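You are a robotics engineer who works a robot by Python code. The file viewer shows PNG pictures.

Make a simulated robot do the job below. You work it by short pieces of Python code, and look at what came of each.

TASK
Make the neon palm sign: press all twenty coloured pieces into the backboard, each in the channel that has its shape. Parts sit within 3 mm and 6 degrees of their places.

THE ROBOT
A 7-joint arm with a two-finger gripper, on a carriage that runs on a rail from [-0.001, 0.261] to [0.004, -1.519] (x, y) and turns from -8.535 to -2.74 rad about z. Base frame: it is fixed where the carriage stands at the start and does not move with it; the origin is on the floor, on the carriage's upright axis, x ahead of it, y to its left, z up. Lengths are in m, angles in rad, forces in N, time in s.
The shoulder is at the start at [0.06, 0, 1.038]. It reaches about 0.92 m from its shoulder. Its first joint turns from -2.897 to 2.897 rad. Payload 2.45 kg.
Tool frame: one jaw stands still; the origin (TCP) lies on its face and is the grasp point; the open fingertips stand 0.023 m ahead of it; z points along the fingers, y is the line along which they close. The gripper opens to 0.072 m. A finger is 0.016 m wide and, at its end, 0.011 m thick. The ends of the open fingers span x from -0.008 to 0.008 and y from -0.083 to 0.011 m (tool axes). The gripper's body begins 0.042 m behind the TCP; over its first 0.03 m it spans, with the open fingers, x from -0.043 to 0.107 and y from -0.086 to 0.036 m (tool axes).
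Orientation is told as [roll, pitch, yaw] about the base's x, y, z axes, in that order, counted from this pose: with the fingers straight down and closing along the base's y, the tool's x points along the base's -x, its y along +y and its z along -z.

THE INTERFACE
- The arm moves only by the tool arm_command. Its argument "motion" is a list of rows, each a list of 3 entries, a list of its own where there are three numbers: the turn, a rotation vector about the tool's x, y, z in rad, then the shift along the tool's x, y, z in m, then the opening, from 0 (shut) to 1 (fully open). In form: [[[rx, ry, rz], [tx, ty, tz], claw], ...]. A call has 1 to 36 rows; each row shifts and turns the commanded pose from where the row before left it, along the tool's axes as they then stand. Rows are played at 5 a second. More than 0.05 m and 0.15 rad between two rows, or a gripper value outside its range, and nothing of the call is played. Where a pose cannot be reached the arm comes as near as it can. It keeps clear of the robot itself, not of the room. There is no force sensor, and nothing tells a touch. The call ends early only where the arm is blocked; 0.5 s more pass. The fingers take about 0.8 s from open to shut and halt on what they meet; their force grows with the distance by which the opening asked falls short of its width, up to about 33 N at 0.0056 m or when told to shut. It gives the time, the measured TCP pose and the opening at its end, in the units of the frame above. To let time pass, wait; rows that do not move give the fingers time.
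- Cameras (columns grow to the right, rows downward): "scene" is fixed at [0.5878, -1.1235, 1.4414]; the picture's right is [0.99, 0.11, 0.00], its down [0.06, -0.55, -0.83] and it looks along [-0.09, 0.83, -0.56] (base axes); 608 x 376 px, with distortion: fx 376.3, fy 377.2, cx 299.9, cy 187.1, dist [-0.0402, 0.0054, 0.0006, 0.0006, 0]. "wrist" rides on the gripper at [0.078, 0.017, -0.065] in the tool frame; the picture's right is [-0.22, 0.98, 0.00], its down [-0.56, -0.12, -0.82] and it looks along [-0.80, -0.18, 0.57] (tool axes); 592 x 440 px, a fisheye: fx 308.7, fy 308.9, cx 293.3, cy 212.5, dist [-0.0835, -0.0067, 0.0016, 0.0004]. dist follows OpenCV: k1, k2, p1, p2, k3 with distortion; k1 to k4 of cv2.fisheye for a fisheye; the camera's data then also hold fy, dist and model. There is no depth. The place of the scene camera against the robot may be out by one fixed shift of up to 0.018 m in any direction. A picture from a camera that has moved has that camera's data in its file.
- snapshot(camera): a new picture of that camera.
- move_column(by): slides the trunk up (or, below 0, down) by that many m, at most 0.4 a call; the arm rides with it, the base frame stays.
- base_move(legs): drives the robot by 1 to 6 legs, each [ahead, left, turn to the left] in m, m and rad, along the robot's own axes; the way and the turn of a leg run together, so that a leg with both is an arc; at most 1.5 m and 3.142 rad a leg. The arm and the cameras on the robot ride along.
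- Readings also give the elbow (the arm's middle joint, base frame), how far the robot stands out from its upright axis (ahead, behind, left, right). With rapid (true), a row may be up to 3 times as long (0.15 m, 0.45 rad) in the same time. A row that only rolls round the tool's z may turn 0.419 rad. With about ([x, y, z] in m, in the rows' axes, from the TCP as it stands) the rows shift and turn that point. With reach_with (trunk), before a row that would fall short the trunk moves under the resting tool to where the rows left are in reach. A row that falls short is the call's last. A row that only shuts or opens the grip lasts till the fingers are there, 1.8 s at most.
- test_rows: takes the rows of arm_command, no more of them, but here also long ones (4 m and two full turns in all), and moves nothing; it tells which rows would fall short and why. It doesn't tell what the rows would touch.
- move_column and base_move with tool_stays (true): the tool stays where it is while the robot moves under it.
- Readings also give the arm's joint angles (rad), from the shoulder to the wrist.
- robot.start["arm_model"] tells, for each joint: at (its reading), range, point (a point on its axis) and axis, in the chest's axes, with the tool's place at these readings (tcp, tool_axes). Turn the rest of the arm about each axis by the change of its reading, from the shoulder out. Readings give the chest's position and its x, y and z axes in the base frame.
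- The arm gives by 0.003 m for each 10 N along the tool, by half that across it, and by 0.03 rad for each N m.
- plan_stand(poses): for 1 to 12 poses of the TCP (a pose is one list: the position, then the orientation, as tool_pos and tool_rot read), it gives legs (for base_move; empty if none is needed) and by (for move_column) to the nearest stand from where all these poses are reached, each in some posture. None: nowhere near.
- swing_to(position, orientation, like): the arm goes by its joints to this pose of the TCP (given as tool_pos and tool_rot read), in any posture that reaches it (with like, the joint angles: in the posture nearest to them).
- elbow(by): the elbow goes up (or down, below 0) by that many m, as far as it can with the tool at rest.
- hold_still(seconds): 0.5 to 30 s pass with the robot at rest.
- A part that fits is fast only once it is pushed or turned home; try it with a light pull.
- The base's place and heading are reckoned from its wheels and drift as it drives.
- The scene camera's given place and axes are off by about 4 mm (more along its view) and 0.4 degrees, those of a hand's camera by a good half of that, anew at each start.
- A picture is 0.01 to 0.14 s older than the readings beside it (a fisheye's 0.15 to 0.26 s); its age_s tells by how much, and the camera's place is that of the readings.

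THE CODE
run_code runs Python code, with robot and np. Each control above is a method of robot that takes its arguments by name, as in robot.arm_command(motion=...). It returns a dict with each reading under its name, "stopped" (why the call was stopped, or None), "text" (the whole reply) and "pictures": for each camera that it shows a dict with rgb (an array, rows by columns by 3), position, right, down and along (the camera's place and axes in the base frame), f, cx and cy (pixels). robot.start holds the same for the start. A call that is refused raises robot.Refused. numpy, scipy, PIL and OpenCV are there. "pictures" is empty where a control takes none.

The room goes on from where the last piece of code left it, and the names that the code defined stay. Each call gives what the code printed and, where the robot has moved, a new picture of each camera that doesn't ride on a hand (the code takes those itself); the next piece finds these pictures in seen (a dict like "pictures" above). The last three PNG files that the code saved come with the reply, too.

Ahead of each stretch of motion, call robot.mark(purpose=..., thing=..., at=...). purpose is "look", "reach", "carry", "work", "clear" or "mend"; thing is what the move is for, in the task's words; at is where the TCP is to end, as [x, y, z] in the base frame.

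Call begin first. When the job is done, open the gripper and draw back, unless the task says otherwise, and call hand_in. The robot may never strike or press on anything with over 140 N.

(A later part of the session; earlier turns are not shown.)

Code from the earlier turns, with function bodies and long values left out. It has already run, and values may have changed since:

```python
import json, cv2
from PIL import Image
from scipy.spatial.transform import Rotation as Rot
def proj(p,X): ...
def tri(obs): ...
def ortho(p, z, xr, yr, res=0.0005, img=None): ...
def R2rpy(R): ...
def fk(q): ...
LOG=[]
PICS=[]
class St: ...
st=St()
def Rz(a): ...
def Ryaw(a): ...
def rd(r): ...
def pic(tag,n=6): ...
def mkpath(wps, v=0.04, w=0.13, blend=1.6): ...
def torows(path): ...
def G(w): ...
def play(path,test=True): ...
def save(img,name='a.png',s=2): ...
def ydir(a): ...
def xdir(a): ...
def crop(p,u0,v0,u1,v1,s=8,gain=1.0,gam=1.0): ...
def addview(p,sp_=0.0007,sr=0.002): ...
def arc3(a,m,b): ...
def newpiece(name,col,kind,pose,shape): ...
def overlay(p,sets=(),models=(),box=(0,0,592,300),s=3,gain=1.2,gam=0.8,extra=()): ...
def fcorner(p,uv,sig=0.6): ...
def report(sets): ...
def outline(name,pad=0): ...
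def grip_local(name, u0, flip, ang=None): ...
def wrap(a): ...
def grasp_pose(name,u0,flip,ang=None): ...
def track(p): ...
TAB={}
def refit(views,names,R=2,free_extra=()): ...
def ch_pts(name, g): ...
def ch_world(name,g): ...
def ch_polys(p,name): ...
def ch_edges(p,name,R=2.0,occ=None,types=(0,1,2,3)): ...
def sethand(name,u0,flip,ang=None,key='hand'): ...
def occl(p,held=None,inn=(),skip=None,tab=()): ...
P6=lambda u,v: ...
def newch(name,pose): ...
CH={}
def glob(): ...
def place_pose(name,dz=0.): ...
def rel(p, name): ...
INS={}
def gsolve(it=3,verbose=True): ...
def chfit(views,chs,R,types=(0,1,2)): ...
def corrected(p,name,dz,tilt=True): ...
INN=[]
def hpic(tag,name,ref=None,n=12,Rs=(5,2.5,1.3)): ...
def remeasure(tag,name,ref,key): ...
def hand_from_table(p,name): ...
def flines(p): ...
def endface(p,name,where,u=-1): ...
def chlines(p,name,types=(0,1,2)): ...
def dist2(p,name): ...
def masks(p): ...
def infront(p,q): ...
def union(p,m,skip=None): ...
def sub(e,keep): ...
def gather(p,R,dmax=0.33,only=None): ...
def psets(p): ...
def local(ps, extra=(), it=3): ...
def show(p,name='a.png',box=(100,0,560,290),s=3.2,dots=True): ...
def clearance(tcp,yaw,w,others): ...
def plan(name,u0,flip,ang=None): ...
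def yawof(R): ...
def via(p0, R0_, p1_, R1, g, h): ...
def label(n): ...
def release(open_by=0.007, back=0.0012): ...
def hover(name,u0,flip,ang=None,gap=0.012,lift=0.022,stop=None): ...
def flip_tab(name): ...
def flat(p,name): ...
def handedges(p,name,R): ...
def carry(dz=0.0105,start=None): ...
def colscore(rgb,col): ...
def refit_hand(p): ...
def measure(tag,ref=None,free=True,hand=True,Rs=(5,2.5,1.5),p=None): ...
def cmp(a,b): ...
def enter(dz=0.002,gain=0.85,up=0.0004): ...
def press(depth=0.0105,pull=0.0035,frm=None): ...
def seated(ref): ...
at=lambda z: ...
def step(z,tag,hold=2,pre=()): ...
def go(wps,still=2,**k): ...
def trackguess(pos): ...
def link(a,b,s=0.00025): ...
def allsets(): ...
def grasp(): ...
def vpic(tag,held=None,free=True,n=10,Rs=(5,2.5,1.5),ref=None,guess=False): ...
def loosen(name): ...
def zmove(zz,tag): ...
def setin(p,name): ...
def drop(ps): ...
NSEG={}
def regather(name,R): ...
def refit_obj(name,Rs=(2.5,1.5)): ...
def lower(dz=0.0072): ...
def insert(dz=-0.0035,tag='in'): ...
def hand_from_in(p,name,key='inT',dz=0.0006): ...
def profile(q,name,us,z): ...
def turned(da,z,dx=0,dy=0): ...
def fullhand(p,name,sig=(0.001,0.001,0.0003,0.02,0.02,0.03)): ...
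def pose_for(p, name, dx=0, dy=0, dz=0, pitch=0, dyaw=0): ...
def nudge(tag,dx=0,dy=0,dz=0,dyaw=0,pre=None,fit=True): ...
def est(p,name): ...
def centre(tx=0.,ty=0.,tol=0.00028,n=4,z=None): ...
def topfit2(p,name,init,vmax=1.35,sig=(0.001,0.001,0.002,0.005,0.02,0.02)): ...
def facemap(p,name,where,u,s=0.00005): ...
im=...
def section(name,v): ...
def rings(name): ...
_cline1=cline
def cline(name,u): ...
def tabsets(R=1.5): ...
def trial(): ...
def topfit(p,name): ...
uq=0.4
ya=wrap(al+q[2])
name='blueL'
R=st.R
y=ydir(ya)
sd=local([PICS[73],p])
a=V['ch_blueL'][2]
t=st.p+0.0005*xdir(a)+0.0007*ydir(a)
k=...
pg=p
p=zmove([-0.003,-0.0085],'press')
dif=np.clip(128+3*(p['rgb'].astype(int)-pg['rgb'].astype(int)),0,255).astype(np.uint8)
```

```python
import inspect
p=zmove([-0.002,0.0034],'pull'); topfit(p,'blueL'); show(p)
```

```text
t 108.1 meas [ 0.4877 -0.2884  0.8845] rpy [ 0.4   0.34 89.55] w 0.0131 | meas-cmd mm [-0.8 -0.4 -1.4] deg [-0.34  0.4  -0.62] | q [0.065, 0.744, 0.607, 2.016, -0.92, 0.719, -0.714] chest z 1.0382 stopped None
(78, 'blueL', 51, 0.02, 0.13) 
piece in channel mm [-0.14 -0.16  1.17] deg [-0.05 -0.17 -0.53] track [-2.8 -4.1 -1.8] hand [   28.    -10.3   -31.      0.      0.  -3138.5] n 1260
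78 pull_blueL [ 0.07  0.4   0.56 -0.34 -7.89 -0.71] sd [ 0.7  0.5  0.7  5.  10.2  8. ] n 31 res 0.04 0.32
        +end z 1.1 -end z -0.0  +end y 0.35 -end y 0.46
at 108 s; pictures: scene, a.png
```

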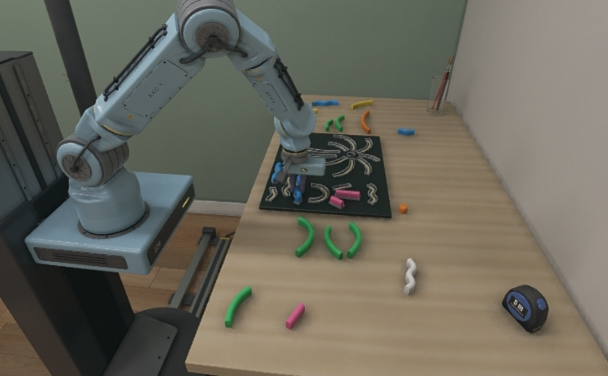

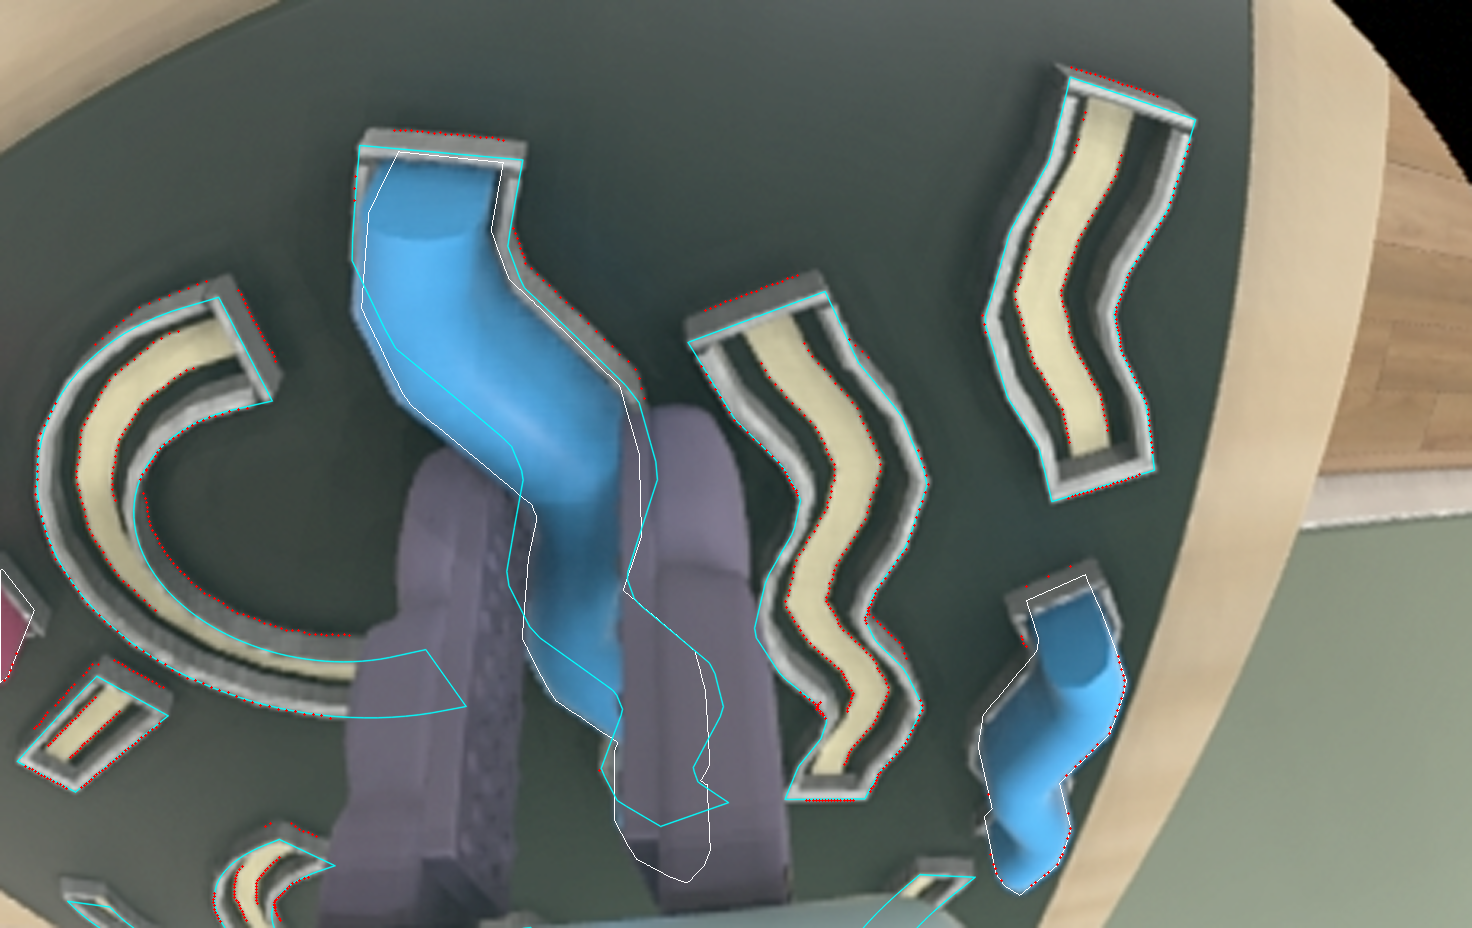

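```python
print(type(LOG[-1]), LOG[-1] if not isinstance(LOG[-1],dict) else list(LOG[-1].keys()))
for p_ in PICS:
    if any(s in p_['tag'] for s in ('pull','lift','up','press','regrip','in_')):
        try: print(p_['idx'],p_['tag'],'cmd z',round(p_['cp'][2]*1e3,1),'meas-cmd',((np.array(p_.get('tp',p_.get('mp',[np.nan]*3)))-p_['cp'])*1e3).round(1),'track',(track(p_)[0]*1e3).round(1))
        except Exception as e: print(p_['idx'],p_['tag'],e)
print(PICS[-1].keys())
```

```text
<class 'dict'> ['t', 'cp', 'cR', 'g', 'mp', 'mR', 'w', 'q', 'chest', 'base', 'stand']
9 in_pinkL cmd z 878.7 meas-cmd [ 0.3 -0.6  7.4] track [-1.1  0.2  7.3]
10 in_pinkL2 cmd z 878.8 meas-cmd [ 0.4 -0.7  6.8] track [-0.8 -0.5  6.4]
11 in_pinkL3 cmd z 876.8 meas-cmd [-0.1 -1.5  8.5] track [ 0.3 -0.6  8.4]
12 in_pinkL4 cmd z 886.3 meas-cmd [ 0.8 -1.8  0. ] track [-0.4 -0.6 -1.4]
13 in_pinkL5 cmd z 876.6 meas-cmd [ 0.1 -1.   6.7] track [-1.1 -1.6  7.2]
14 in_pinkL6 cmd z 872.6 meas-cmd [ 0.1 -1.  10.6] track [-0.1 -1.  10.7]
15 pull_pinkL cmd z 887.1 meas-cmd [ 0.6 -1.7 -3.1] track [ 0.1 -1.  -3.9]
22 pull_blueL cmd z 888.3 meas-cmd [-0.8 -0.9 -1. ] track [ 0.  -0.7 -2.6]
23 press_blueL cmd z 873.8 meas-cmd [-2.  -1.3  9. ] track [-1.5 -1.3  8.9]
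24 pull2_blueL cmd z 887.3 meas-cmd [-0.8 -2.2 -1.5] track [-0.3 -0.7 -4. ]
25 press2_blueL cmd z 868.3 meas-cmd [-2.7 -0.9 12.9] track [-0.3 -0.6 13.4]
26 pull3_blueL cmd z 887.3 meas-cmd [-0.3 -0.6 -0.8] track [-0.4 -0.3 -3.8]
31 press3_blueL cmd z 863.3 meas-cmd [-1.5 -2.7 18.4] track [-1.5 -1.5 18.8]
32 pull4_blueL cmd z 885.1 meas-cmd [-1.  -2.2 -1. ] track [-0.2 -1.1 -2.3]
36 in_pinkS cmd z 879.9 meas-cmd [-2.5 -1.7  2.8] track [-3.  -1.3  2.6]
37 press_pinkS cmd z 872.9 meas-cmd [-2.4 -1.6  9.8] track [-2.9 -1.3  9.6]
38 pull_pinkS cmd z 884.4 meas-cmd [-2.4 -1.6 -1.7] track [-2.9 -1.3 -1.9]
42 in_blueM cmd z 879.7 meas-cmd [-0.4 -0.7  3.7] track [-1.3 -3.7  3.9]
43 pull_blueM cmd z 884.2 meas-cmd [ 0.3 -0.1 -0.3] track [-1.2 -3.2 -0.4]
44 pull_blueM cmd z 885.2 meas-cmd [ 0.3 -0.1 -1.2] track [-1.1 -3.2 -1.3]
45 hover_in_blueL cmd z 903.4 meas-cmd [ 0.1 -3.2  0.2] track [-1.3 -5.6  0.1]
46 lifted_blueL cmd z 895.9 meas-cmd [-0.1 -0.5  0.3] track [-0.8 -3.3  0.3]
48 in_blueL cmd z 879.7 meas-cmd [ 1.1 -1.8  4.5] track [-0.6 -4.   4.8]
49 press_blueL cmd z 875.7 meas-cmd [ 1.  -0.9  9. ] track [-0.7 -4.   8.7]
50 pull_blueL cmd z 886.9 meas-cmd [-0.1 -1.4 -0.3] track [-1.  -4.1 -0.8]
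51 in_blueL cmd z 879.7 meas-cmd [-1.3 -1.2  4.9] track [-1.3 -4.5  4.3]
54 in_blueL cmd z 879.7 meas-cmd [-0.6 -3.   6.4] track [-1.7 -5.7  6.4]
68 press_blueL cmd z 869.2 meas-cmd [-1.2 -1.5 13.5] track [-2.4 -4.5 13.8]
76 regrip_blueL cmd z 884.0 meas-cmd [-1.2 -0.7 -0.2] track [-2.9 -4.1  0.1]
77 press_blueL cmd z 874.0 meas-cmd [-1.8 -1.7  9.8] track [-3.  -4.2 10. ]
78 pull_blueL cmd z 885.9 meas-cmd [-0.5 -0.9 -1.2] track [-2.8 -4.1 -1.8]
dict_keys(['position', 'right', 'down', 'along', 'f', 'cx', 'cy', 'fy', 'dist', 'model', 'age_s', 'rgb', 'sd', 'tag', 'cp', 'cR', 'mp', 'mR', 'w', 'stand', 'q', 'chest', 'idx', 'tR', 'tp', 'held', 'inn', 'tab', 'gm', 'gray', 'coef', 'free'])
at 108 s; pictures: none, as the robot has not moved
```

```python
p=zmove([0.0044],'pull'); topfit(p,'blueL')
```

```text
t 108.7 meas [ 0.4877 -0.2885  0.8846] rpy [ 0.4   0.23 89.55] w 0.0131 | meas-cmd mm [-0.8 -0.5 -2.3] deg [-0.23  0.4  -0.62] | q [0.065, 0.744, 0.607, 2.016, -0.92, 0.717, -0.712] chest z 1.0384 stopped None
(79, 'blueL', 51, 0.01, 0.13) 
piece in channel mm [-0.37 -0.01  2.05] deg [-0.26 -0.32 -0.56] track [-2.6 -3.8 -1.9] hand [   28.    -10.3   -31.      0.      0.  -3138.5] n 1267
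79 pull_blueL [ -0.05   0.47   1.44  -3.4  -13.89   2.46] sd [ 0.7  0.6  0.7  5.  10.5  8.7] n 29 res -0.03 0.34
        +end z 2.5 -end z 0.4  +end y 0.65 -end y 0.29
at 109 s; pictures: scene
```

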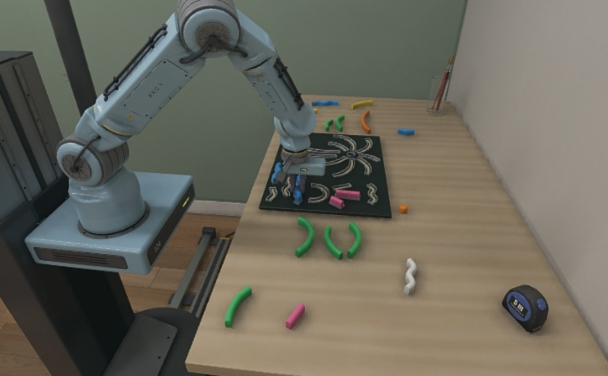

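```python
for i in (76,77,78,79):
    p_=PICS[i]; print(i,(p_['mp']*1e3).round(2),(p_['cp']*1e3).round(2),np.round(p_['q'],4),p_['chest'], (toolpose(p_)[1]*1e3).round(2), np.degrees(track(p_)[1]).round(2))
r=robot.snapshot(camera='wrist'); print(r['text'])
from PIL import Image
a=PICS[78]['rgb'].astype(float); b=PICS[79]['rgb'].astype(float)
d=np.clip(128+3*(b-a),0,255).astype(np.uint8)
Image.fromarray(d).resize((592*2,440*2),Image.BICUBIC).save('a.png')
```

```text
76 [ 488.  -288.2  884. ] [ 488.51 -288.02  884.  ] [ 0.066  0.745  0.607  2.021 -0.925  0.705 -0.705] [ 0.0007 -0.4556  1.0388] [ 485.65 -292.16  884.07] [-0.07  0.03 -0.48]
77 [ 486.5 -289.6  883.6] [ 488.51 -288.02  874.  ] [ 0.061  0.745  0.602  2.021 -0.929  0.7   -0.696] [ 0.0005 -0.4545  1.0379] [ 485.51 -292.19  883.98] [-0.04 -0.25 -0.54]
78 [ 487.7 -288.4  884.5] [ 488.51 -288.02  885.9 ] [ 0.065  0.744  0.607  2.016 -0.92   0.719 -0.714] [ 0.0018 -0.4552  1.0382] [ 485.66 -292.12  884.06] [-0.17  0.05 -0.58]
79 [ 487.7 -288.5  884.6] [ 488.51 -288.02  886.9 ] [ 0.065  0.744  0.607  2.016 -0.92   0.717 -0.712] [ 0.0019 -0.4551  1.0384] [ 485.91 -291.81  885.05] [-0.32  0.26 -0.61]
taken
at 109 s; pictures: a.png
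```

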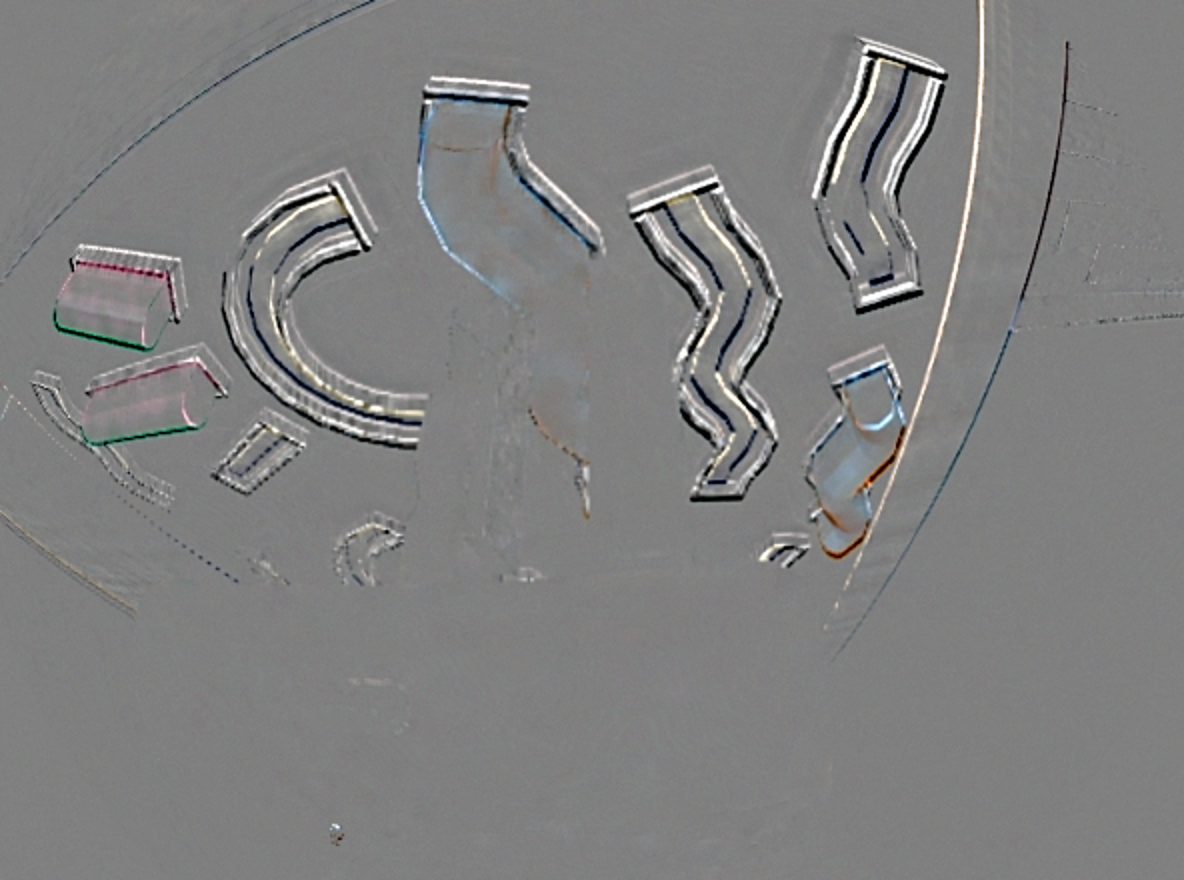

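```python
import io,contextlib
keep={k:(V[k].copy(),PRI[k]) for k in V if k.startswith('inT_')}
for p_ in PICS[6:]:
    n=p_.get('held'); s='%d %-16s st%d cmd z %.1f tool z %.2f meas %.1f track %s rot %s'%(p_['idx'],p_['tag'],p_['stand'],p_['cp'][2]*1e3,toolpose(p_)[1][2]*1e3,p_['tp'][2]*1e3,(track(p_)[0]*1e3).round(1),np.degrees(track(p_)[1]).round(1))
    if n and toolpose(p_)[1][2]<0.8895 and not p_['tag'].startswith('gripped_'):
        try:
            with contextlib.redirect_stdout(io.StringIO()): e=topfit2(p_,n,np.r_[0,0,max(0.0005,toolpose(p_)[1][2]-0.883),0,0,0],sig=(0.001,0.001,0.002,0.005,0.02,0.02))
            k=V['inT_'+n]*1e3; L=slen(n)/2; s+=' | z %.1f +e %.1f -e %.1f n%d'%(k[2],k[2]-L*k[4],k[2]+L*k[4],len(e['M']))
        except Exception as ex: pass
    print(s)
for k,(v,pr) in keep.items(): V[k]=v; PRI[k]=pr
```

```text
] | z 1.0 +e 1.2 -e 0.9 n24
15 pull_pinkL       st1 cmd z 887.1 tool z 883.20 meas 884.0 track [ 0.1 -1.  -3.9] rot [-0.3  0.3 -0.1] | z 0.8 +e 0.8 -e 0.8 n24
16 hover_blueL      st1 cmd z 891.4 tool z 890.71 meas 890.6 track [ 1.4 -2.6 -0.7] rot [-0.  0. -0.]
17 gripped_blueL    st1 cmd z 870.0 tool z 869.24 meas 868.9 track [ 0.8 -2.8 -0.8] rot [0.  0.1 0.1]
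18 over_blueL       st1 cmd z 892.6 tool z 892.75 meas 892.0 track [-1.9 -2.4  0.2] rot [-0.   0.1  0.2]
19 low_blueL        st1 cmd z 889.1 tool z 887.92 meas 888.1 track [-1.3 -1.5 -1.2] rot [-0.1 -0.  -0. ] | z 5.2 +e 4.4 -e 6.1 n43
20 low2_blueL       st1 cmd z 889.1 tool z 887.81 meas 888.1 track [-1.1 -1.6 -1.3] rot [-0.1 -0.1 -0. ] | z 5.1 +e 4.2 -e 6.0 n45
21 enter_blueL      st1 cmd z 885.8 tool z 885.06 meas 884.5 track [-1.5 -1.6 -0.7] rot [-0.1 -0.  -0.4] | z 2.1 +e 1.7 -e 2.6 n42
22 pull_blueL       st1 cmd z 888.3 tool z 885.74 meas 887.3 track [ 0.  -0.7 -2.6] rot [-0.3  0.1 -0.1] | z 2.5 +e 2.3 -e 2.8 n45
23 press_blueL      st1 cmd z 873.8 tool z 882.72 meas 882.7 track [-1.5 -1.3  8.9] rot [-0.2 -0.  -0.1] | z 0.1 +e -0.4 -e 0.7 n44
24 pull2_blueL      st1 cmd z 887.3 tool z 883.28 meas 885.8 track [-0.3 -0.7 -4. ] rot [-0.2  0.1 -0.1] | z -0.2 +e -0.2 -e -0.2 n44
25 press2_blueL     st1 cmd z 868.3 tool z 881.67 meas 881.2 track [-0.3 -0.6 13.4] rot [-0.3  0.  -0.1] | z -0.7 +e -0.9 -e -0.4 n43
26 pull3_blueL      st1 cmd z 887.3 tool z 883.49 meas 886.5 track [-0.4 -0.3 -3.8] rot [-0.2  0.2 -0.1] | z 1.3 +e 1.1 -e 1.5 n44
27 stair_blueL      st1 cmd z 875.8 tool z 882.08 meas 882.7 track [-1.4 -1.2  6.3] rot [-0.1  0.  -0. ] | z 0.1 +e -0.3 -e 0.6 n43
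28 stair_blueL      st1 cmd z 883.6 tool z 881.84 meas 883.3 track [-0.4 -0.2 -1.8] rot [-0.3  0.2 -0. ] | z -0.8 +e -0.8 -e -0.9 n45
29 stair_blueL      st1 cmd z 884.3 tool z 882.53 meas 883.6 track [-0.4 -0.3 -1.8] rot [-0.3  0.3 -0. ] | z 0.3 +e 0.2 -e 0.4 n46
30 stair_blueL      st1 cmd z 885.0 tool z 883.80 meas 884.5 track [-1.4 -1.3 -1.2] rot [-0.1  0.2 -0. ] | z 1.6 +e 1.4 -e 1.9 n44
31 press3_blueL     st1 cmd z 863.3 tool z 882.11 meas 881.7 track [-1.5 -1.5 18.8] rot [-0.  -0.2 -0. ] | z 0.2 +e -0.3 -e 0.8 n46
32 pull4_blueL      st1 cmd z 885.1 tool z 882.76 meas 884.1 track [-0.2 -1.1 -2.3] rot [-0.   0.3 -0. ] | z 0.9 +e 0.2 -e 1.6 n44
33 hover_pinkS      st1 cmd z 891.6 tool z 891.75 meas 891.7 track [ 1.4 -1.7  0.1] rot [ 0.2  0.3 -0. ]
34 gripped_pinkS    st1 cmd z 869.3 tool z 869.05 meas 869.6 track [ 2.  -1.5 -0.3] rot [ 0.  -0.  -0.1]
35 over_pinkS       st1 cmd z 892.7 tool z 892.74 meas 892.8 track [-2.8 -1.4  0.1] rot [ 0.  0. -0.]
36 in_pinkS         st1 cmd z 879.9 tool z 882.52 meas 882.7 track [-3.  -1.3  2.6] rot [ 0.1 -0.2  0.4] | z 0.8 +e 0.9 -e 0.7 n11
37 press_pinkS      st1 cmd z 872.9 tool z 882.47 meas 882.7 track [-2.9 -1.3  9.6] rot [-0.  -0.1  0.3] | z 0.7 +e 0.7 -e 0.7 n11
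38 pull_pinkS       st1 cmd z 884.4 tool z 882.49 meas 882.7 track [-2.9 -1.3 -1.9] rot [ 0.  -0.   0.3] | z 0.8 +e 0.9 -e 0.7 n11
39 hover_blueM      st1 cmd z 891.4 tool z 890.35 meas 889.5 track [-0.6 -1.  -1. ] rot [ 0.3 -0.   0.3]
40 gripped_blueM    st1 cmd z 870.7 tool z 870.27 meas 870.7 track [-0.6 -0.8 -0.4] rot [ 0.1 -0.2  0.3]
41 over_blueM       st1 cmd z 893.7 tool z 894.60 meas 894.6 track [-1.3 -3.2  0.9] rot [ 0.4 -0.   0. ]
42 in_blueM         st1 cmd z 879.7 tool z 883.54 meas 883.3 track [-1.3 -3.7  3.9] rot [ 0.1 -0.3 -0.2] | z 1.2 +e 1.2 -e 1.2 n26
43 pull_blueM       st1 cmd z 884.2 tool z 883.81 meas 883.9 track [-1.2 -3.2 -0.4] rot [ 0.2 -0.3 -0.1] | z 1.5 +e 1.5 -e 1.6 n22
44 pull_blueM       st1 cmd z 885.2 tool z 883.83 meas 883.9 track [-1.1 -3.2 -1.3] rot [ 0.2 -0.2 -0.1] | z 1.5 +e 1.5 -e 1.5 n22
45 hover_in_blueL   st1 cmd z 903.4 tool z 903.48 meas 903.6 track [-1.3 -5.6  0.1] rot [ 0.1 -0.2  0. ]
46 lifted_blueL     st1 cmd z 895.9 tool z 896.20 meas 896.2 track [-0.8 -3.3  0.3] rot [-0.2 -0.2  0.1]
47 low_blueL        st1 cmd z 889.4 tool z 888.68 meas 888.8 track [-0.5 -3.5 -0.7] rot [ 0.1 -0.  -0. ] | z 5.8 +e 5.7 -e 5.9 n36
48 in_blueL         st1 cmd z 879.7 tool z 884.43 meas 884.2 track [-0.6 -4.   4.8] rot [-0.3 -0.3 -0.1] | z 1.4 +e 2.1 -e 0.6 n39
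49 press_blueL      st1 cmd z 875.7 tool z 884.39 meas 884.6 track [-0.7 -4.   8.7] rot [-0.2 -0.4 -0.1] | z 0.9 +e 1.4 -e 0.4 n37
50 pull_blueL       st1 cmd z 886.9 tool z 886.15 meas 886.6 track [-1.  -4.1 -0.8] rot [-0.1  0.  -0.1] | z 3.0 +e 3.7 -e 2.4 n38
51 in_blueL         st1 cmd z 879.7 tool z 884.04 meas 884.6 track [-1.3 -4.5  4.3] rot [-0.2 -0.1 -0.1] | z 1.5 +e 2.8 -e 0.3 n39
52 free_blueL       st1 cmd z 887.4 tool z 885.60 meas 886.2 track [-1.4 -5.  -1.8] rot [-0.5 -0.  -0.2] | z 3.1 +e 3.5 -e 2.7 n43
53 free_blueL       st1 cmd z 888.0 tool z 887.20 meas 887.6 track [-1.6 -5.5 -0.8] rot [-0.2  0.  -0.3] | z 4.7 +e 4.4 -e 5.1 n45
54 in_blueL         st1 cmd z 879.7 tool z 886.11 meas 886.2 track [-1.7 -5.7  6.4] rot [ 0.2 -0.2 -0.4] | z 3.6 +e 2.6 -e 4.7 n43
55 wig_blueL        st1 cmd z 885.2 tool z 886.19 meas 885.8 track [-1.7 -5.8  1. ] rot [ 0.1 -0.2 -0.6] | z 3.6 +e 2.6 -e 4.5 n41
56 clear_blueL      st1 cmd z 890.7 tool z 888.11 meas 887.9 track [-1.8 -5.5 -2.6] rot [-0.1  0.3 -0.2] | z 5.5 +e 4.7 -e 6.2 n43
57 dip_blueL        st1 cmd z 888.8 tool z 890.70 meas 891.2 track [-1.9 -3.5  1.9] rot [-0.4 -0.1 -0.3]
58 adj_blueL        st1 cmd z 891.6 tool z 892.18 meas 891.3 track [-1.2 -3.7  0.5] rot [ 0.1 -0.   0.1]
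59 adj_blueL        st1 cmd z 890.6 tool z 890.96 meas 891.1 track [-0.5 -2.7  0.3] rot [ 0.1 -0.  -0. ]
60 adj_blueL        st1 cmd z 890.6 tool z 890.72 meas 890.0 track [-1.3 -3.5  0.1] rot [ 0.1 -0.  -0.2]
61 adj_blueL        st1 cmd z 890.6 tool z 891.73 meas 891.0 track [-1.1 -3.4  1.1] rot [ 0.1 -0.   0.1]
62 adj_blueL        st1 cmd z 890.6 tool z 891.05 meas 891.5 track [-1.4 -3.1  0.4] rot [ 0.1 -0.  -0. ]
63 adj_blueL        st1 cmd z 890.6 tool z 891.10 meas 891.6 track [-1.7 -3.   0.5] rot [ 0.1 -0.  -0.2]
64 dip_blueL        st1 cmd z 885.6 tool z 886.16 meas 887.1 track [-1.7 -3.3  0.5] rot [-0.4  0.1 -0. ] | z 3.5 +e 2.2 -e 4.8 n39
65 dip_blueL        st1 cmd z 884.6 tool z 885.06 meas 884.4 track [-2.2 -3.8  0.4] rot [-0.5  0.1 -0.1] | z 2.6 +e 2.5 -e 2.7 n37
66 dip_blueL        st1 cmd z 883.8 tool z 884.31 meas 884.3 track [-2.5 -4.8  0.5] rot [-0.7  0.3 -0.1] | z 1.9 +e 2.6 -e 1.3 n42
67 dip_blueL        st1 cmd z 883.8 tool z 884.07 meas 884.3 track [-2.8 -6.4  0.2] rot [-0.7  0.4 -0.1] | z 1.7 +e 2.8 -e 0.5 n44
68 press_blueL      st1 cmd z 869.2 tool z 883.03 meas 882.8 track [-2.4 -4.5 13.8] rot [ 0.2 -0.6  0. ] | z 1.5 +e 2.6 -e 0.4 n39
69 free_blueL       st1 cmd z 885.2 tool z 885.14 meas 885.4 track [-1.7 -5.2 -0.1] rot [-0.2  0.1  0.1] | z 4.3 +e 5.7 -e 2.8 n43
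70 adj_blueL        st1 cmd z 884.0 tool z 884.80 meas 885.2 track [-1.9 -6.2  0.8] rot [ 0.  -0.1 -0.2] | z 3.8 +e 4.9 -e 2.7 n37
71 adj_blueL        st1 cmd z 884.3 tool z 884.33 meas 884.6 track [-2.4 -5.2 -0. ] rot [-0.3  0.1 -0.5] | z 3.3 +e 4.8 -e 1.8 n44
72 adj_blueL        st1 cmd z 884.6 tool z 884.25 meas 884.3 track [-3.2 -4.3 -0.4] rot [-0.5  0.5 -0.4] | z 3.1 +e 4.8 -e 1.4 n43
73 look_blueL       st1 cmd z 903.8 tool z 904.88 meas 905.4 track [-0.3 -3.   1.1] rot [ 0.2 -0.1  0.3]
74 around_blueL     st1 cmd z 883.0 tool z 883.03 meas 883.9 track [-1.5 -4.3  0. ] rot [ 0.1  0.1 -0.1]
75 around_blueL     st1 cmd z 884.0 tool z 884.28 meas 884.0 track [-2.4 -4.2  0.3] rot [ 0.   0.1 -0.2]
76 regrip_blueL     st1 cmd z 884.0 tool z 884.07 meas 883.8 track [-2.9 -4.1  0.1] rot [-0.1  0.  -0.5] | z 0.7 +e 0.9 -e 0.6 n30
77 press_blueL      st1 cmd z 874.0 tool z 883.98 meas 883.8 track [-3.  -4.2 10. ] rot [-0.  -0.3 -0.5] | z 0.4 +e 0.6 -e 0.2 n32
78 pull_blueL       st1 cmd z 885.9 tool z 884.06 meas 884.7 track [-2.8 -4.1 -1.8] rot [-0.2  0.1 -0.6] | z 0.6 +e 1.1 -e 0.1 n30
79 pull_blueL       st1 cmd z 886.9 tool z 885.05 meas 884.8 track [-2.6 -3.8 -1.9] rot [-0.3  0.3 -0.6] | z 1.7 +e 2.8 -e 0.7 n29
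at 109 s; pictures: none, as the robot has not moved
```

```python
h0=V['hand_blueL'].copy(); pr=PRI['hand_blueL']
for i in (76,77,78,79):
    V['hand_blueL']=h0.copy(); PRI['hand_blueL']=(h0.copy(),np.array([0.001,0.001,0.001,0.01,0.03,0.03]))
    for R in (3,1.5,1.5): e=handedges(PICS[i],'blueL',R); sd=solve([e],['hand_blueL'],2)
    print(i,((V['hand_blueL']-h0)*1e3).round(2),len(e['M']),e['res']().std().round(2),(sd['hand_blueL']*1e3).round(1))
V['hand_blueL']=h0; PRI['hand_blueL']=pr
for l in LOG:
    if 10<l['t']<27: print(round(l['t'],1),(l['cp']*1e3).round(1),((l['mp']-l['cp'])*1e3).round(1),np.degrees(Rot.from_matrix(l['mR']@l['cR'].T).as_rotvec()).round(2),round(l['w']*1e3,1))
for n in ('pinkL','pinkS','blueM'): print(n,slen(n),(V['in_'+n]*1e3).round(2))
```

```text
76 [ 0.16  0.23 -0.03 -0.17  5.04 18.66] 72 0.69 [ 0.2  0.3  0.4  7.4 15.1  3.7]
77 [ 0.27  0.08 -0.23 -2.55 10.56 16.84] 72 0.64 [ 0.2  0.2  0.4  7.4 15.1  3.4]
78 [ 0.25  0.07 -0.26 -0.13 12.26 17.7 ] 73 0.69 [ 0.2  0.2  0.4  7.3 15.4  3.5]
79 [  0.12  -0.01  -0.33  -3.3  -10.31  -4.21] 46 0.36 [ 0.3  0.3  0.5  9.5 26.9  4.7]
10.2 [ 404.5 -416.7  869.8] [ 0.5 -0.3  0.1] [-0.28  0.07 -0.13] 10.7
12.7 [ 490. -325.  950.] [-1.3 -1.1 -0.7] [-0.1  -0.08  0.11] 10.7
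14.3 [ 629.7 -284.   895.3] [-0.7 -0.6 -2.7] [-0.05  0.08  0.2 ] 10.7
15.1 [ 632.6 -282.7  888. ] [-0.4 -0.2  0.2] [-0.25 -0.22 -0.05] 10.7
16.0 [ 632.1 -282.9  878.7] [ 0.  -0.3  8.3] [-0.17 -0.74 -0.09] 10.7
17.5 [ 631.9 -282.2  878.8] [ 0.3 -0.9  7.9] [-0.3  -0.89  0.15] 10.7
18.9 [ 630.5 -282.2  876.8] [-0.5 -1.3  8.3] [-0.23 -0.72  0.21] 10.7
19.9 [ 629.7 -282.1  886.3] [ 0.8 -1.6  0.9] [-0.09 -0.39  0.03] 10.7
20.9 [ 631.4 -282.8  876.6] [-0.3 -1.   7.7] [-0.33 -0.19 -0.09] 10.7
21.3 [ 631.4 -282.8  872.6] [-0.3 -1.  11.7] [-0.33 -0.19 -0.09] 10.7
21.9 [ 631.4 -282.8  887.1] [ 0.  -0.9 -2.9] [-0.25  0.15 -0.04] 10.7
23.4 [ 631.5 -281.6  898.1] [0.2 1.4 0.8] [ 0.12 -0.28  0.04] 18.8
pinkL 0.06187821381174528 [-0.21  0.18  1.33 20.29  1.9   3.53]
pinkS 0.03382122711486199 [  0.43   0.49   0.61  -7.72  -9.56 -15.72]
blueM 0.08956061333468274 [ 0.23  0.07  1.07 22.03  1.75 -7.32]
at 109 s; pictures: none, as the robot has not moved
```

```python
robot.mark(purpose='work',thing=label('blueL'),at=(st.seat+[0,0,0.0012]).round(4).tolist())
p=zmove([0.0,-0.006,-0.006,-0.006],'press'); topfit(p,'blueL')
setin(p,'blueL'); print(st.zero,V['in_blueL']*1e3)
drop((77,78,79))
release(open_by=0.007)
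```

```text
t 110.0 meas [ 0.4882 -0.2892  0.8832] rpy [-0.29  0.   89.73] w 0.0131 | meas-cmd mm [-0.3 -1.2  6.7] deg [-0.   -0.29 -0.45] | q [0.059, 0.744, 0.6, 2.021, -0.927, 0.698, -0.698] chest z 1.0387 stopped None
(80, 'blueL', 53, 0.01, 0.15) 
piece in channel mm [-0.34 -0.    0.89] deg [ 0.29 -0.05 -0.55] track [-2.9 -4.   7.2] hand [   28.    -10.3   -31.      0.      0.  -3138.5] n 1284
80 press_blueL [ 0.04  0.37  0.45  5.92 -7.42  4.97] sd [ 0.7  0.6  0.7  4.9 10.3  8.6] n 30 res 0.03 0.32
        +end z 1.0 -end z -0.1  +end y 0.74 -end y -0.00
[ 0.4885 -0.288   0.8834] [-0.3419 -0.0036  0.8873  5.1224 -0.9242 -9.5336]
t 111.4 meas [ 0.4883 -0.288   0.8995] rpy [-0.23  0.06 90.13] w 0.0205 | meas-cmd mm [1.  0.  2.1] deg [-0.06 -0.23 -0.05] | q [0.079, 0.716, 0.628, 2.018, -0.902, 0.737, -0.744] chest z 1.039 stopped None
at 111 s; pictures: scene
```

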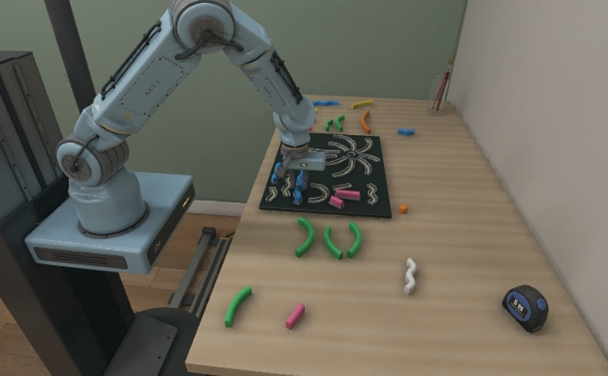

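```python
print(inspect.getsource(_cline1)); 
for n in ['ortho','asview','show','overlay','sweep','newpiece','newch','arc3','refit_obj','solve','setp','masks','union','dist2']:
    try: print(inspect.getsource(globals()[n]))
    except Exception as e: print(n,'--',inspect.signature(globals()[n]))
print([(k[0],len(e['M']),round(float(e['res']().std()),2),round(dist2(PICS[k[0]],'white'),3)) for k,e in CH.items() if k[1]=='white' and e])
print([(k[0],len(e['M']),round(float(e['res']().std()),2)) for k,e in TAB.items() if k[1]=='white' and e])
```

```text
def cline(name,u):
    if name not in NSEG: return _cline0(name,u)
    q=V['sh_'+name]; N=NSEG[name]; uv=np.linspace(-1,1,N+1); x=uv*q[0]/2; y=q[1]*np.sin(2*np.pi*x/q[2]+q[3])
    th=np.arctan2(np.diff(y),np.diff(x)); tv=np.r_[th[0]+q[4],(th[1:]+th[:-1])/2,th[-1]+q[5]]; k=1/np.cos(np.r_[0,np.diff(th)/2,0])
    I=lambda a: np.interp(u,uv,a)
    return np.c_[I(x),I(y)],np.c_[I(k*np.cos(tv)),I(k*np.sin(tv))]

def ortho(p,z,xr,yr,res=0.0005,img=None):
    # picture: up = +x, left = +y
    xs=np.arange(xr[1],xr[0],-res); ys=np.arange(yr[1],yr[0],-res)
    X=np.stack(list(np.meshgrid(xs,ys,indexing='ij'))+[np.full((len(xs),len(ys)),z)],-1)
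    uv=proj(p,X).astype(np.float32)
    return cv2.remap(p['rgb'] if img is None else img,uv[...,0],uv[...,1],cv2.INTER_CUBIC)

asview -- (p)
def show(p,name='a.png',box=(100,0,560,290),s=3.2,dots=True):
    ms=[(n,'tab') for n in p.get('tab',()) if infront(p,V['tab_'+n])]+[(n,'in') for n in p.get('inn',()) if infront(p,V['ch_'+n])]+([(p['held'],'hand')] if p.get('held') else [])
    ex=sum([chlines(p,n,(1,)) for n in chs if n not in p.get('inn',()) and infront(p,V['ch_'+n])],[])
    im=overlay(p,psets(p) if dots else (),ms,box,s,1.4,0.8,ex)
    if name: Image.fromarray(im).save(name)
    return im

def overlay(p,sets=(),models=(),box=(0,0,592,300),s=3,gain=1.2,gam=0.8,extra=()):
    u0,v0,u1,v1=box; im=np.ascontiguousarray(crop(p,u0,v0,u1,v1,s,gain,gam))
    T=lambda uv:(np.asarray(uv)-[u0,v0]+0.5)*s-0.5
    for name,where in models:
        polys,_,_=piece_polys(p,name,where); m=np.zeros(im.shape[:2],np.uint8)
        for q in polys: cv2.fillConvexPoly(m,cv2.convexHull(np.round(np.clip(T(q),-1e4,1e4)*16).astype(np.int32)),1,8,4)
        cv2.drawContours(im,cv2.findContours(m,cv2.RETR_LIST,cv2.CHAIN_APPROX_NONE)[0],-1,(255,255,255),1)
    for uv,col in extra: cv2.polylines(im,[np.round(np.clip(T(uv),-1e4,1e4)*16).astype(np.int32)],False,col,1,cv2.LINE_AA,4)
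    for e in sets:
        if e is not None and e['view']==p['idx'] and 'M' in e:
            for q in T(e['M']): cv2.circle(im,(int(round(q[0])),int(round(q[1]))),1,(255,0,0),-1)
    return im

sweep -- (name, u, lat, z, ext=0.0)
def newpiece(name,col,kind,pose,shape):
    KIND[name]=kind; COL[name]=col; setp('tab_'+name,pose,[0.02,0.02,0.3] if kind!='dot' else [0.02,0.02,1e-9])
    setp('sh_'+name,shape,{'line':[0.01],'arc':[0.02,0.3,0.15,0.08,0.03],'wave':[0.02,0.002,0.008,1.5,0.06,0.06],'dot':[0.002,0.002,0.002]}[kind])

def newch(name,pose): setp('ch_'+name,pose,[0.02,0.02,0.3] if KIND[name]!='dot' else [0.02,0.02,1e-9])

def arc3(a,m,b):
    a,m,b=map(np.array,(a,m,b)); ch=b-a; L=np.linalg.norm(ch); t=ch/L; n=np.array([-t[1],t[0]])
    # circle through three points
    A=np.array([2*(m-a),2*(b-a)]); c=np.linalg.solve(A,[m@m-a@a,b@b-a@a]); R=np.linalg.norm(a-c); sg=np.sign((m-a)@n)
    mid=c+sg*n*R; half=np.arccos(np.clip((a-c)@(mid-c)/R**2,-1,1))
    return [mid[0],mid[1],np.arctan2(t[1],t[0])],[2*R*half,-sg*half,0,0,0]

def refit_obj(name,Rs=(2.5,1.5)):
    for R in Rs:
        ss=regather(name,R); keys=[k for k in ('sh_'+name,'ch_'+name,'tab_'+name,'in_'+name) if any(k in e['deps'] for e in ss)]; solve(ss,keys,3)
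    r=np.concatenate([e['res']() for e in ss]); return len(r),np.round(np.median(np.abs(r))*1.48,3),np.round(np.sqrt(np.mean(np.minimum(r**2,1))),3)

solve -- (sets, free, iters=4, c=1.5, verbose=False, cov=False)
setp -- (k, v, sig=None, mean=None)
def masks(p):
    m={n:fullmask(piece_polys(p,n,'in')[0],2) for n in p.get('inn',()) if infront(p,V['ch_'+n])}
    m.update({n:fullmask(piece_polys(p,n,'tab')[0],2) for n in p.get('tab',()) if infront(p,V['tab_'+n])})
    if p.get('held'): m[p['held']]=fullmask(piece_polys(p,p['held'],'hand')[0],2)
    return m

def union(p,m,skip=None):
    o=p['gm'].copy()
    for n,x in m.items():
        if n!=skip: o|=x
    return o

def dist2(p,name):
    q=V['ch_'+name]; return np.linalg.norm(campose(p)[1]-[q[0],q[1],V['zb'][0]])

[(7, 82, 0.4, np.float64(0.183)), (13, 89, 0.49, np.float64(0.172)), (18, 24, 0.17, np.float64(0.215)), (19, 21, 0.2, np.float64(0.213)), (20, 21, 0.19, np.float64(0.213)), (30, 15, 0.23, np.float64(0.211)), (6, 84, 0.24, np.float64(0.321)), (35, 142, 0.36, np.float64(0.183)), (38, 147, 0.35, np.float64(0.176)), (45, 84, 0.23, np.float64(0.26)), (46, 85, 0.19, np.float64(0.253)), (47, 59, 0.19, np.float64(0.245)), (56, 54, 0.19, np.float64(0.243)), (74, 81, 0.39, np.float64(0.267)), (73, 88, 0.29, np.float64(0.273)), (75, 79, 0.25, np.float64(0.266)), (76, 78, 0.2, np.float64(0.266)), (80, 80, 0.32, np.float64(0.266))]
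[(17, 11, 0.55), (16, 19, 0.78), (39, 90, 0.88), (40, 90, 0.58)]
at 111 s; pictures: none, as the robot has not moved
```

```python
def orthov(idx,name,where='ch',half=(0.03,0.06),res=0.00015,z=None,model=True):
    p_=PICS[idx]; q=V[where+'_'+name]; z0=V['zb'][0] if where=='ch' else V['ztab'][0]
    z=z0+(0.001 if z is None else z); xr=(q[0]-half[0],q[0]+half[0]); yr=(q[1]-half[1],q[1]+half[1])
    im=np.ascontiguousarray(ortho(asview(p_),z,xr,yr,res))
    if model:
        c,_=cline(name,np.linspace(-1,1,161)); X=place2(np.c_[c,0*c[:,0]],q,0)
        uv=np.c_[(yr[1]-X[:,1])/res,(xr[1]-X[:,0])/res]
        cv2.polylines(im,[np.round(uv*16).astype(np.int32)],False,(255,0,0),1,cv2.LINE_AA,4)
    return im
im=np.vstack([np.hstack([orthov(7,'white'),orthov(13,'white')]),np.hstack([orthov(35,'white'),orthov(38,'white')]),np.hstack([orthov(39,'white','tab',z=0.014),orthov(0,'white')])])
Image.fromarray(im).save('a.png')
print([k for k in V if not k.startswith(('v','sh_','tab_','ch_','in','hand_'))]); print(V['sec'],V.get('chs'),V.get('csec'))
```

```text
Traceback (most recent call last):
  File "code110", line 10, in <module>
    im=np.vstack([np.hstack([orthov(7,'white'),orthov(13,'white')]),np.hstack([orthov(35,'white'),orthov(38,'white')]),np.hstack([orthov(39,'white','tab',z=0.014),orthov(0,'white')])])
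ValueError: all the input array dimensions except for the concatenation axis must match exactly, but along dimension 1, the array at index 0 has size 1600 and the array at index 2 has size 1601
at 111 s; pictures: none, as the robot has not moved
```

```python
def mosaic(ims,nc):
    h=max(i.shape[0] for i in ims); w=max(i.shape[1] for i in ims); ims=[np.pad(i,((0,h-i.shape[0]),(0,w-i.shape[1]),(0,0))) for i in ims]
    while len(ims)%nc: ims.append(np.zeros_like(ims[0]))
    return np.vstack([np.hstack(ims[i:i+nc]) for i in range(0,len(ims),nc)])
im=mosaic([orthov(7,'white'),orthov(13,'white'),orthov(35,'white'),orthov(38,'white'),orthov(39,'white','tab',z=0.014),orthov(6,'white')],2)
Image.fromarray(im).save('a.png')
print([k for k in V if not k.startswith(('v','sh_','tab_','ch_','in','hand_'))]); print(V['sec'],V.get('chs'),V.get('csec'))
```

```text
['he', 'bias', 'stand0', 'stand1', 'sec', 'ztab', 'fing', 'cs', 'zb', 'cbias', 'dotr', 'handB_pinkL', 'handT_pinkL']
[ 0.0113  0.0147  0.0202 -0.     -0.     -0.0008] None None
at 111 s; pictures: a.png
```

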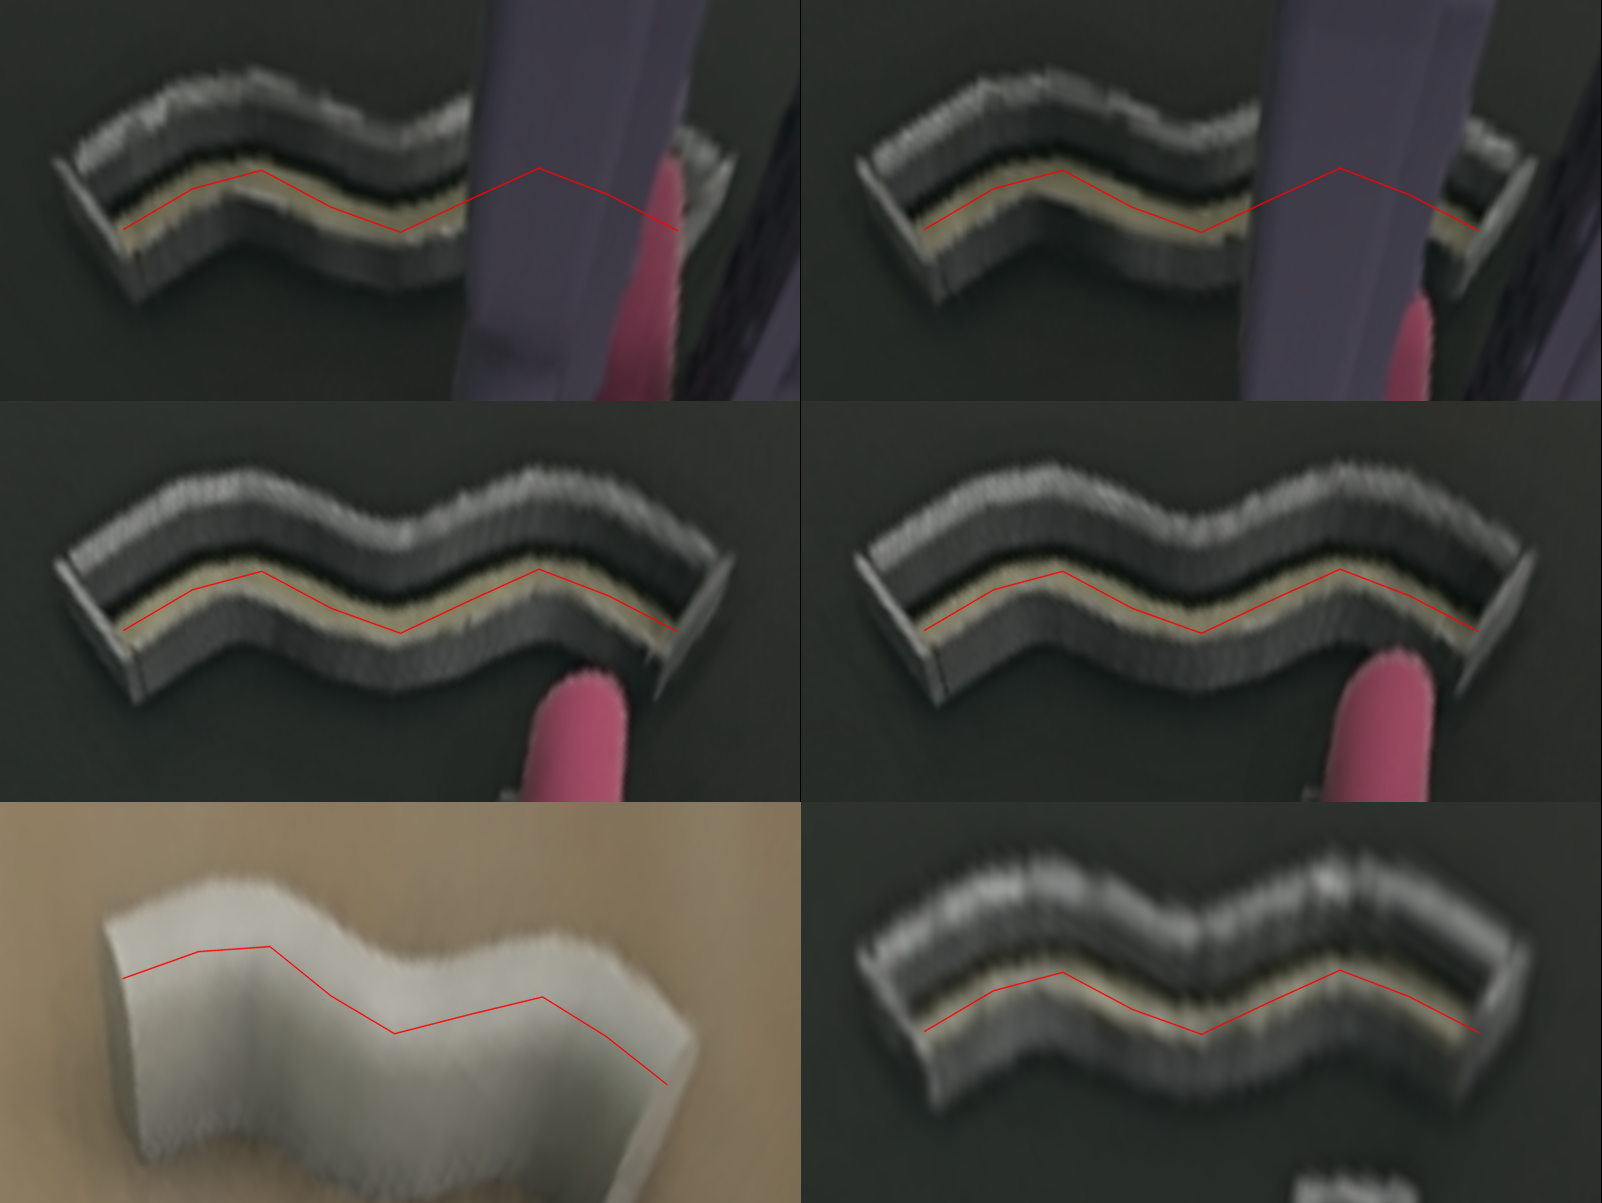

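```python
_cline2=cline
POLY=set()
def polyverts(name):
    q=V['sh_'+name]; N=NSEG[name]; m=N//2+1   # half polyline from the middle (or the first vertex past it) to the end
    y=q[3:3+m]; dx=q[3+m:3+2*m]
    uh=np.linspace(-1,1,N+1)[N+1-m:]; x=uh*q[0]/2+dx
    k=1 if N%2==0 else 0
    X=np.r_[-x[::-1],x[k:]]; Y=np.r_[y[::-1],y[k:]]
    return X,Y
def cline(name,u):
    if name not in POLY: return _cline2(name,u)
    q=V['sh_'+name]; N=NSEG[name]; uv=np.linspace(-1,1,N+1); x,y=polyverts(name)
    th=np.arctan2(np.diff(y),np.diff(x)); tv=np.r_[th[0]+q[1],(th[1:]+th[:-1])/2,th[-1]+q[2]]; k=1/np.cos(np.r_[0,np.diff(th)/2,0])
    I=lambda a: np.interp(u,uv,a)
    return np.c_[I(x),I(y)],np.c_[I(k*np.cos(tv)),I(k*np.sin(tv))]
bak_white={k:(V[k].copy(),PRI[k]) for k in ('sh_white','ch_white','tab_white')}
print(sweep.__globals__ is globals())
def trywhite(N):
    for k,(v,pr) in bak_white.items(): V[k]=v.copy(); PRI[k]=pr
    POLY.add('white'); NSEG['white']=N; m=N//2+1; uh=np.linspace(-1,1,N+1)[N+1-m:]
    y=np.interp(uh,[0,0.25,0.5,0.75,1],[-0.0047,-0.0003,0.0047,0.0027,-0.0045])
    sy=np.full(m,0.002); sx=np.full(m,0.001); sx[-1]=1e-9; sy[0]=1e-9
    if N%2==0: sx[0]=1e-9
    setp('sh_white',np.r_[0.0832,0,0,y,np.zeros(m)],np.r_[0.003,0.05,0.05,sy,sx])
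    print(N,refit_obj('white',(2.5,2,1.5,1.5)),(V['sh_white']*1e3).round(1),V['ch_white'])
for N in (8,9,10,12,16): trywhite(N)
```

```text
True
8 (1556, np.float64(0.166), np.float64(0.317)) [  83.3 -189.   -23.5   -4.7   -2.1    3.4    2.    -6.2    0.    -1.8   -0.1   -2.5    0. ] [ 0.6961 -0.2689 -1.5694]
9 (1564, np.float64(0.17), np.float64(0.318)) [  83.3 -190.7  -17.2   -2.7    2.     4.6    2.9   -5.    -0.3    0.5   -1.4   -2.9    0. ] [ 0.6948 -0.2689 -1.5693]
10 (1586, np.float64(0.168), np.float64(0.322)) [  83.3 -193.   -16.3   -4.7   -2.8    2.6    3.     0.7   -6.3    0.    -0.8    2.    -0.1   -2.5    0. ] [ 0.6962 -0.2689 -1.5694]
12 (1610, np.float64(0.161), np.float64(0.315)) [  83.5 -168.2  -27.9   -4.7   -3.1    0.5    3.1    2.1   -1.7   -6.4    0.    -0.1    0.2    0.2    0.2   -0.4    0. ] [ 0.6962 -0.2688 -1.5689]
16 (1606, np.float64(0.164), np.float64(0.306)) [  83.5 -152.3  -58.7   -4.7   -3.5   -1.3    1.2    3.1    2.4    0.9   -3.3   -6.3    0.     0.6    0.     0.2    0.2    0.5   -0.9    0.1    0. ] [ 0.6963 -0.2689 -1.5692]
at 111 s; pictures: none, as the robot has not moved
```

```python
trywhite(12)
def showobj(idx,name,where='ch',half=55,s=6):
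    p_=PICS[idx]; q=V[where+'_'+name]; z0=V['zb'][0] if where=='ch' else V['ztab'][0]+0.01
    uv=proj(asview(p_),np.array([[q[0],q[1],z0]]))[0]; hx,hy=(half,half) if np.isscalar(half) else half
    u0=int(np.clip(uv[0]-hx,0,592-2*hx)); v0=int(np.clip(uv[1]-hy,0,440-2*hy)); box=(u0,v0,u0+2*hx,v0+2*hy)
    ss=[e for e in psets(p_) if e['name']==name]
    return overlay(p_,ss,[(name,'tab')] if where=='tab' else [],box,s,1.4,0.8,chlines(p_,name,(0,1,2)) if where=='ch' else [])
Image.fromarray(mosaic([showobj(35,'white',half=(90,40),s=4.4),showobj(13,'white',half=(90,40),s=4.4),showobj(39,'white','tab',half=(90,45),s=4.4),showobj(40,'white','tab',half=(90,45),s=4.4),showobj(76,'white',half=(45,30),s=8),showobj(6,'white',half=(45,30),s=8)],2)).save('a.png')
print([(k[0],len(e['M']),round(float(e['res']().std()),2)) for D in (CH,TAB) for k,e in D.items() if k[1]=='white' and e])
```

```text
12 (1610, np.float64(0.161), np.float64(0.315)) [  83.5 -168.2  -27.9   -4.7   -3.1    0.5    3.1    2.1   -1.7   -6.4    0.    -0.1    0.2    0.2    0.2   -0.4    0. ] [ 0.6962 -0.2688 -1.5689]
[(7, 88, 0.4), (13, 95, 0.39), (18, 23, 0.09), (19, 19, 0.07), (20, 19, 0.07), (30, 14, 0.09), (6, 84, 0.36), (35, 143, 0.29), (38, 145, 0.28), (45, 94, 0.3), (46, 96, 0.34), (47, 69, 0.42), (56, 65, 0.44), (74, 82, 0.32), (73, 92, 0.29), (75, 86, 0.36), (76, 83, 0.21), (80, 84, 0.3), (17, 12, 0.86), (16, 22, 0.81), (39, 98, 0.42), (40, 97, 0.61)]
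at 111 s; pictures: a.png
```

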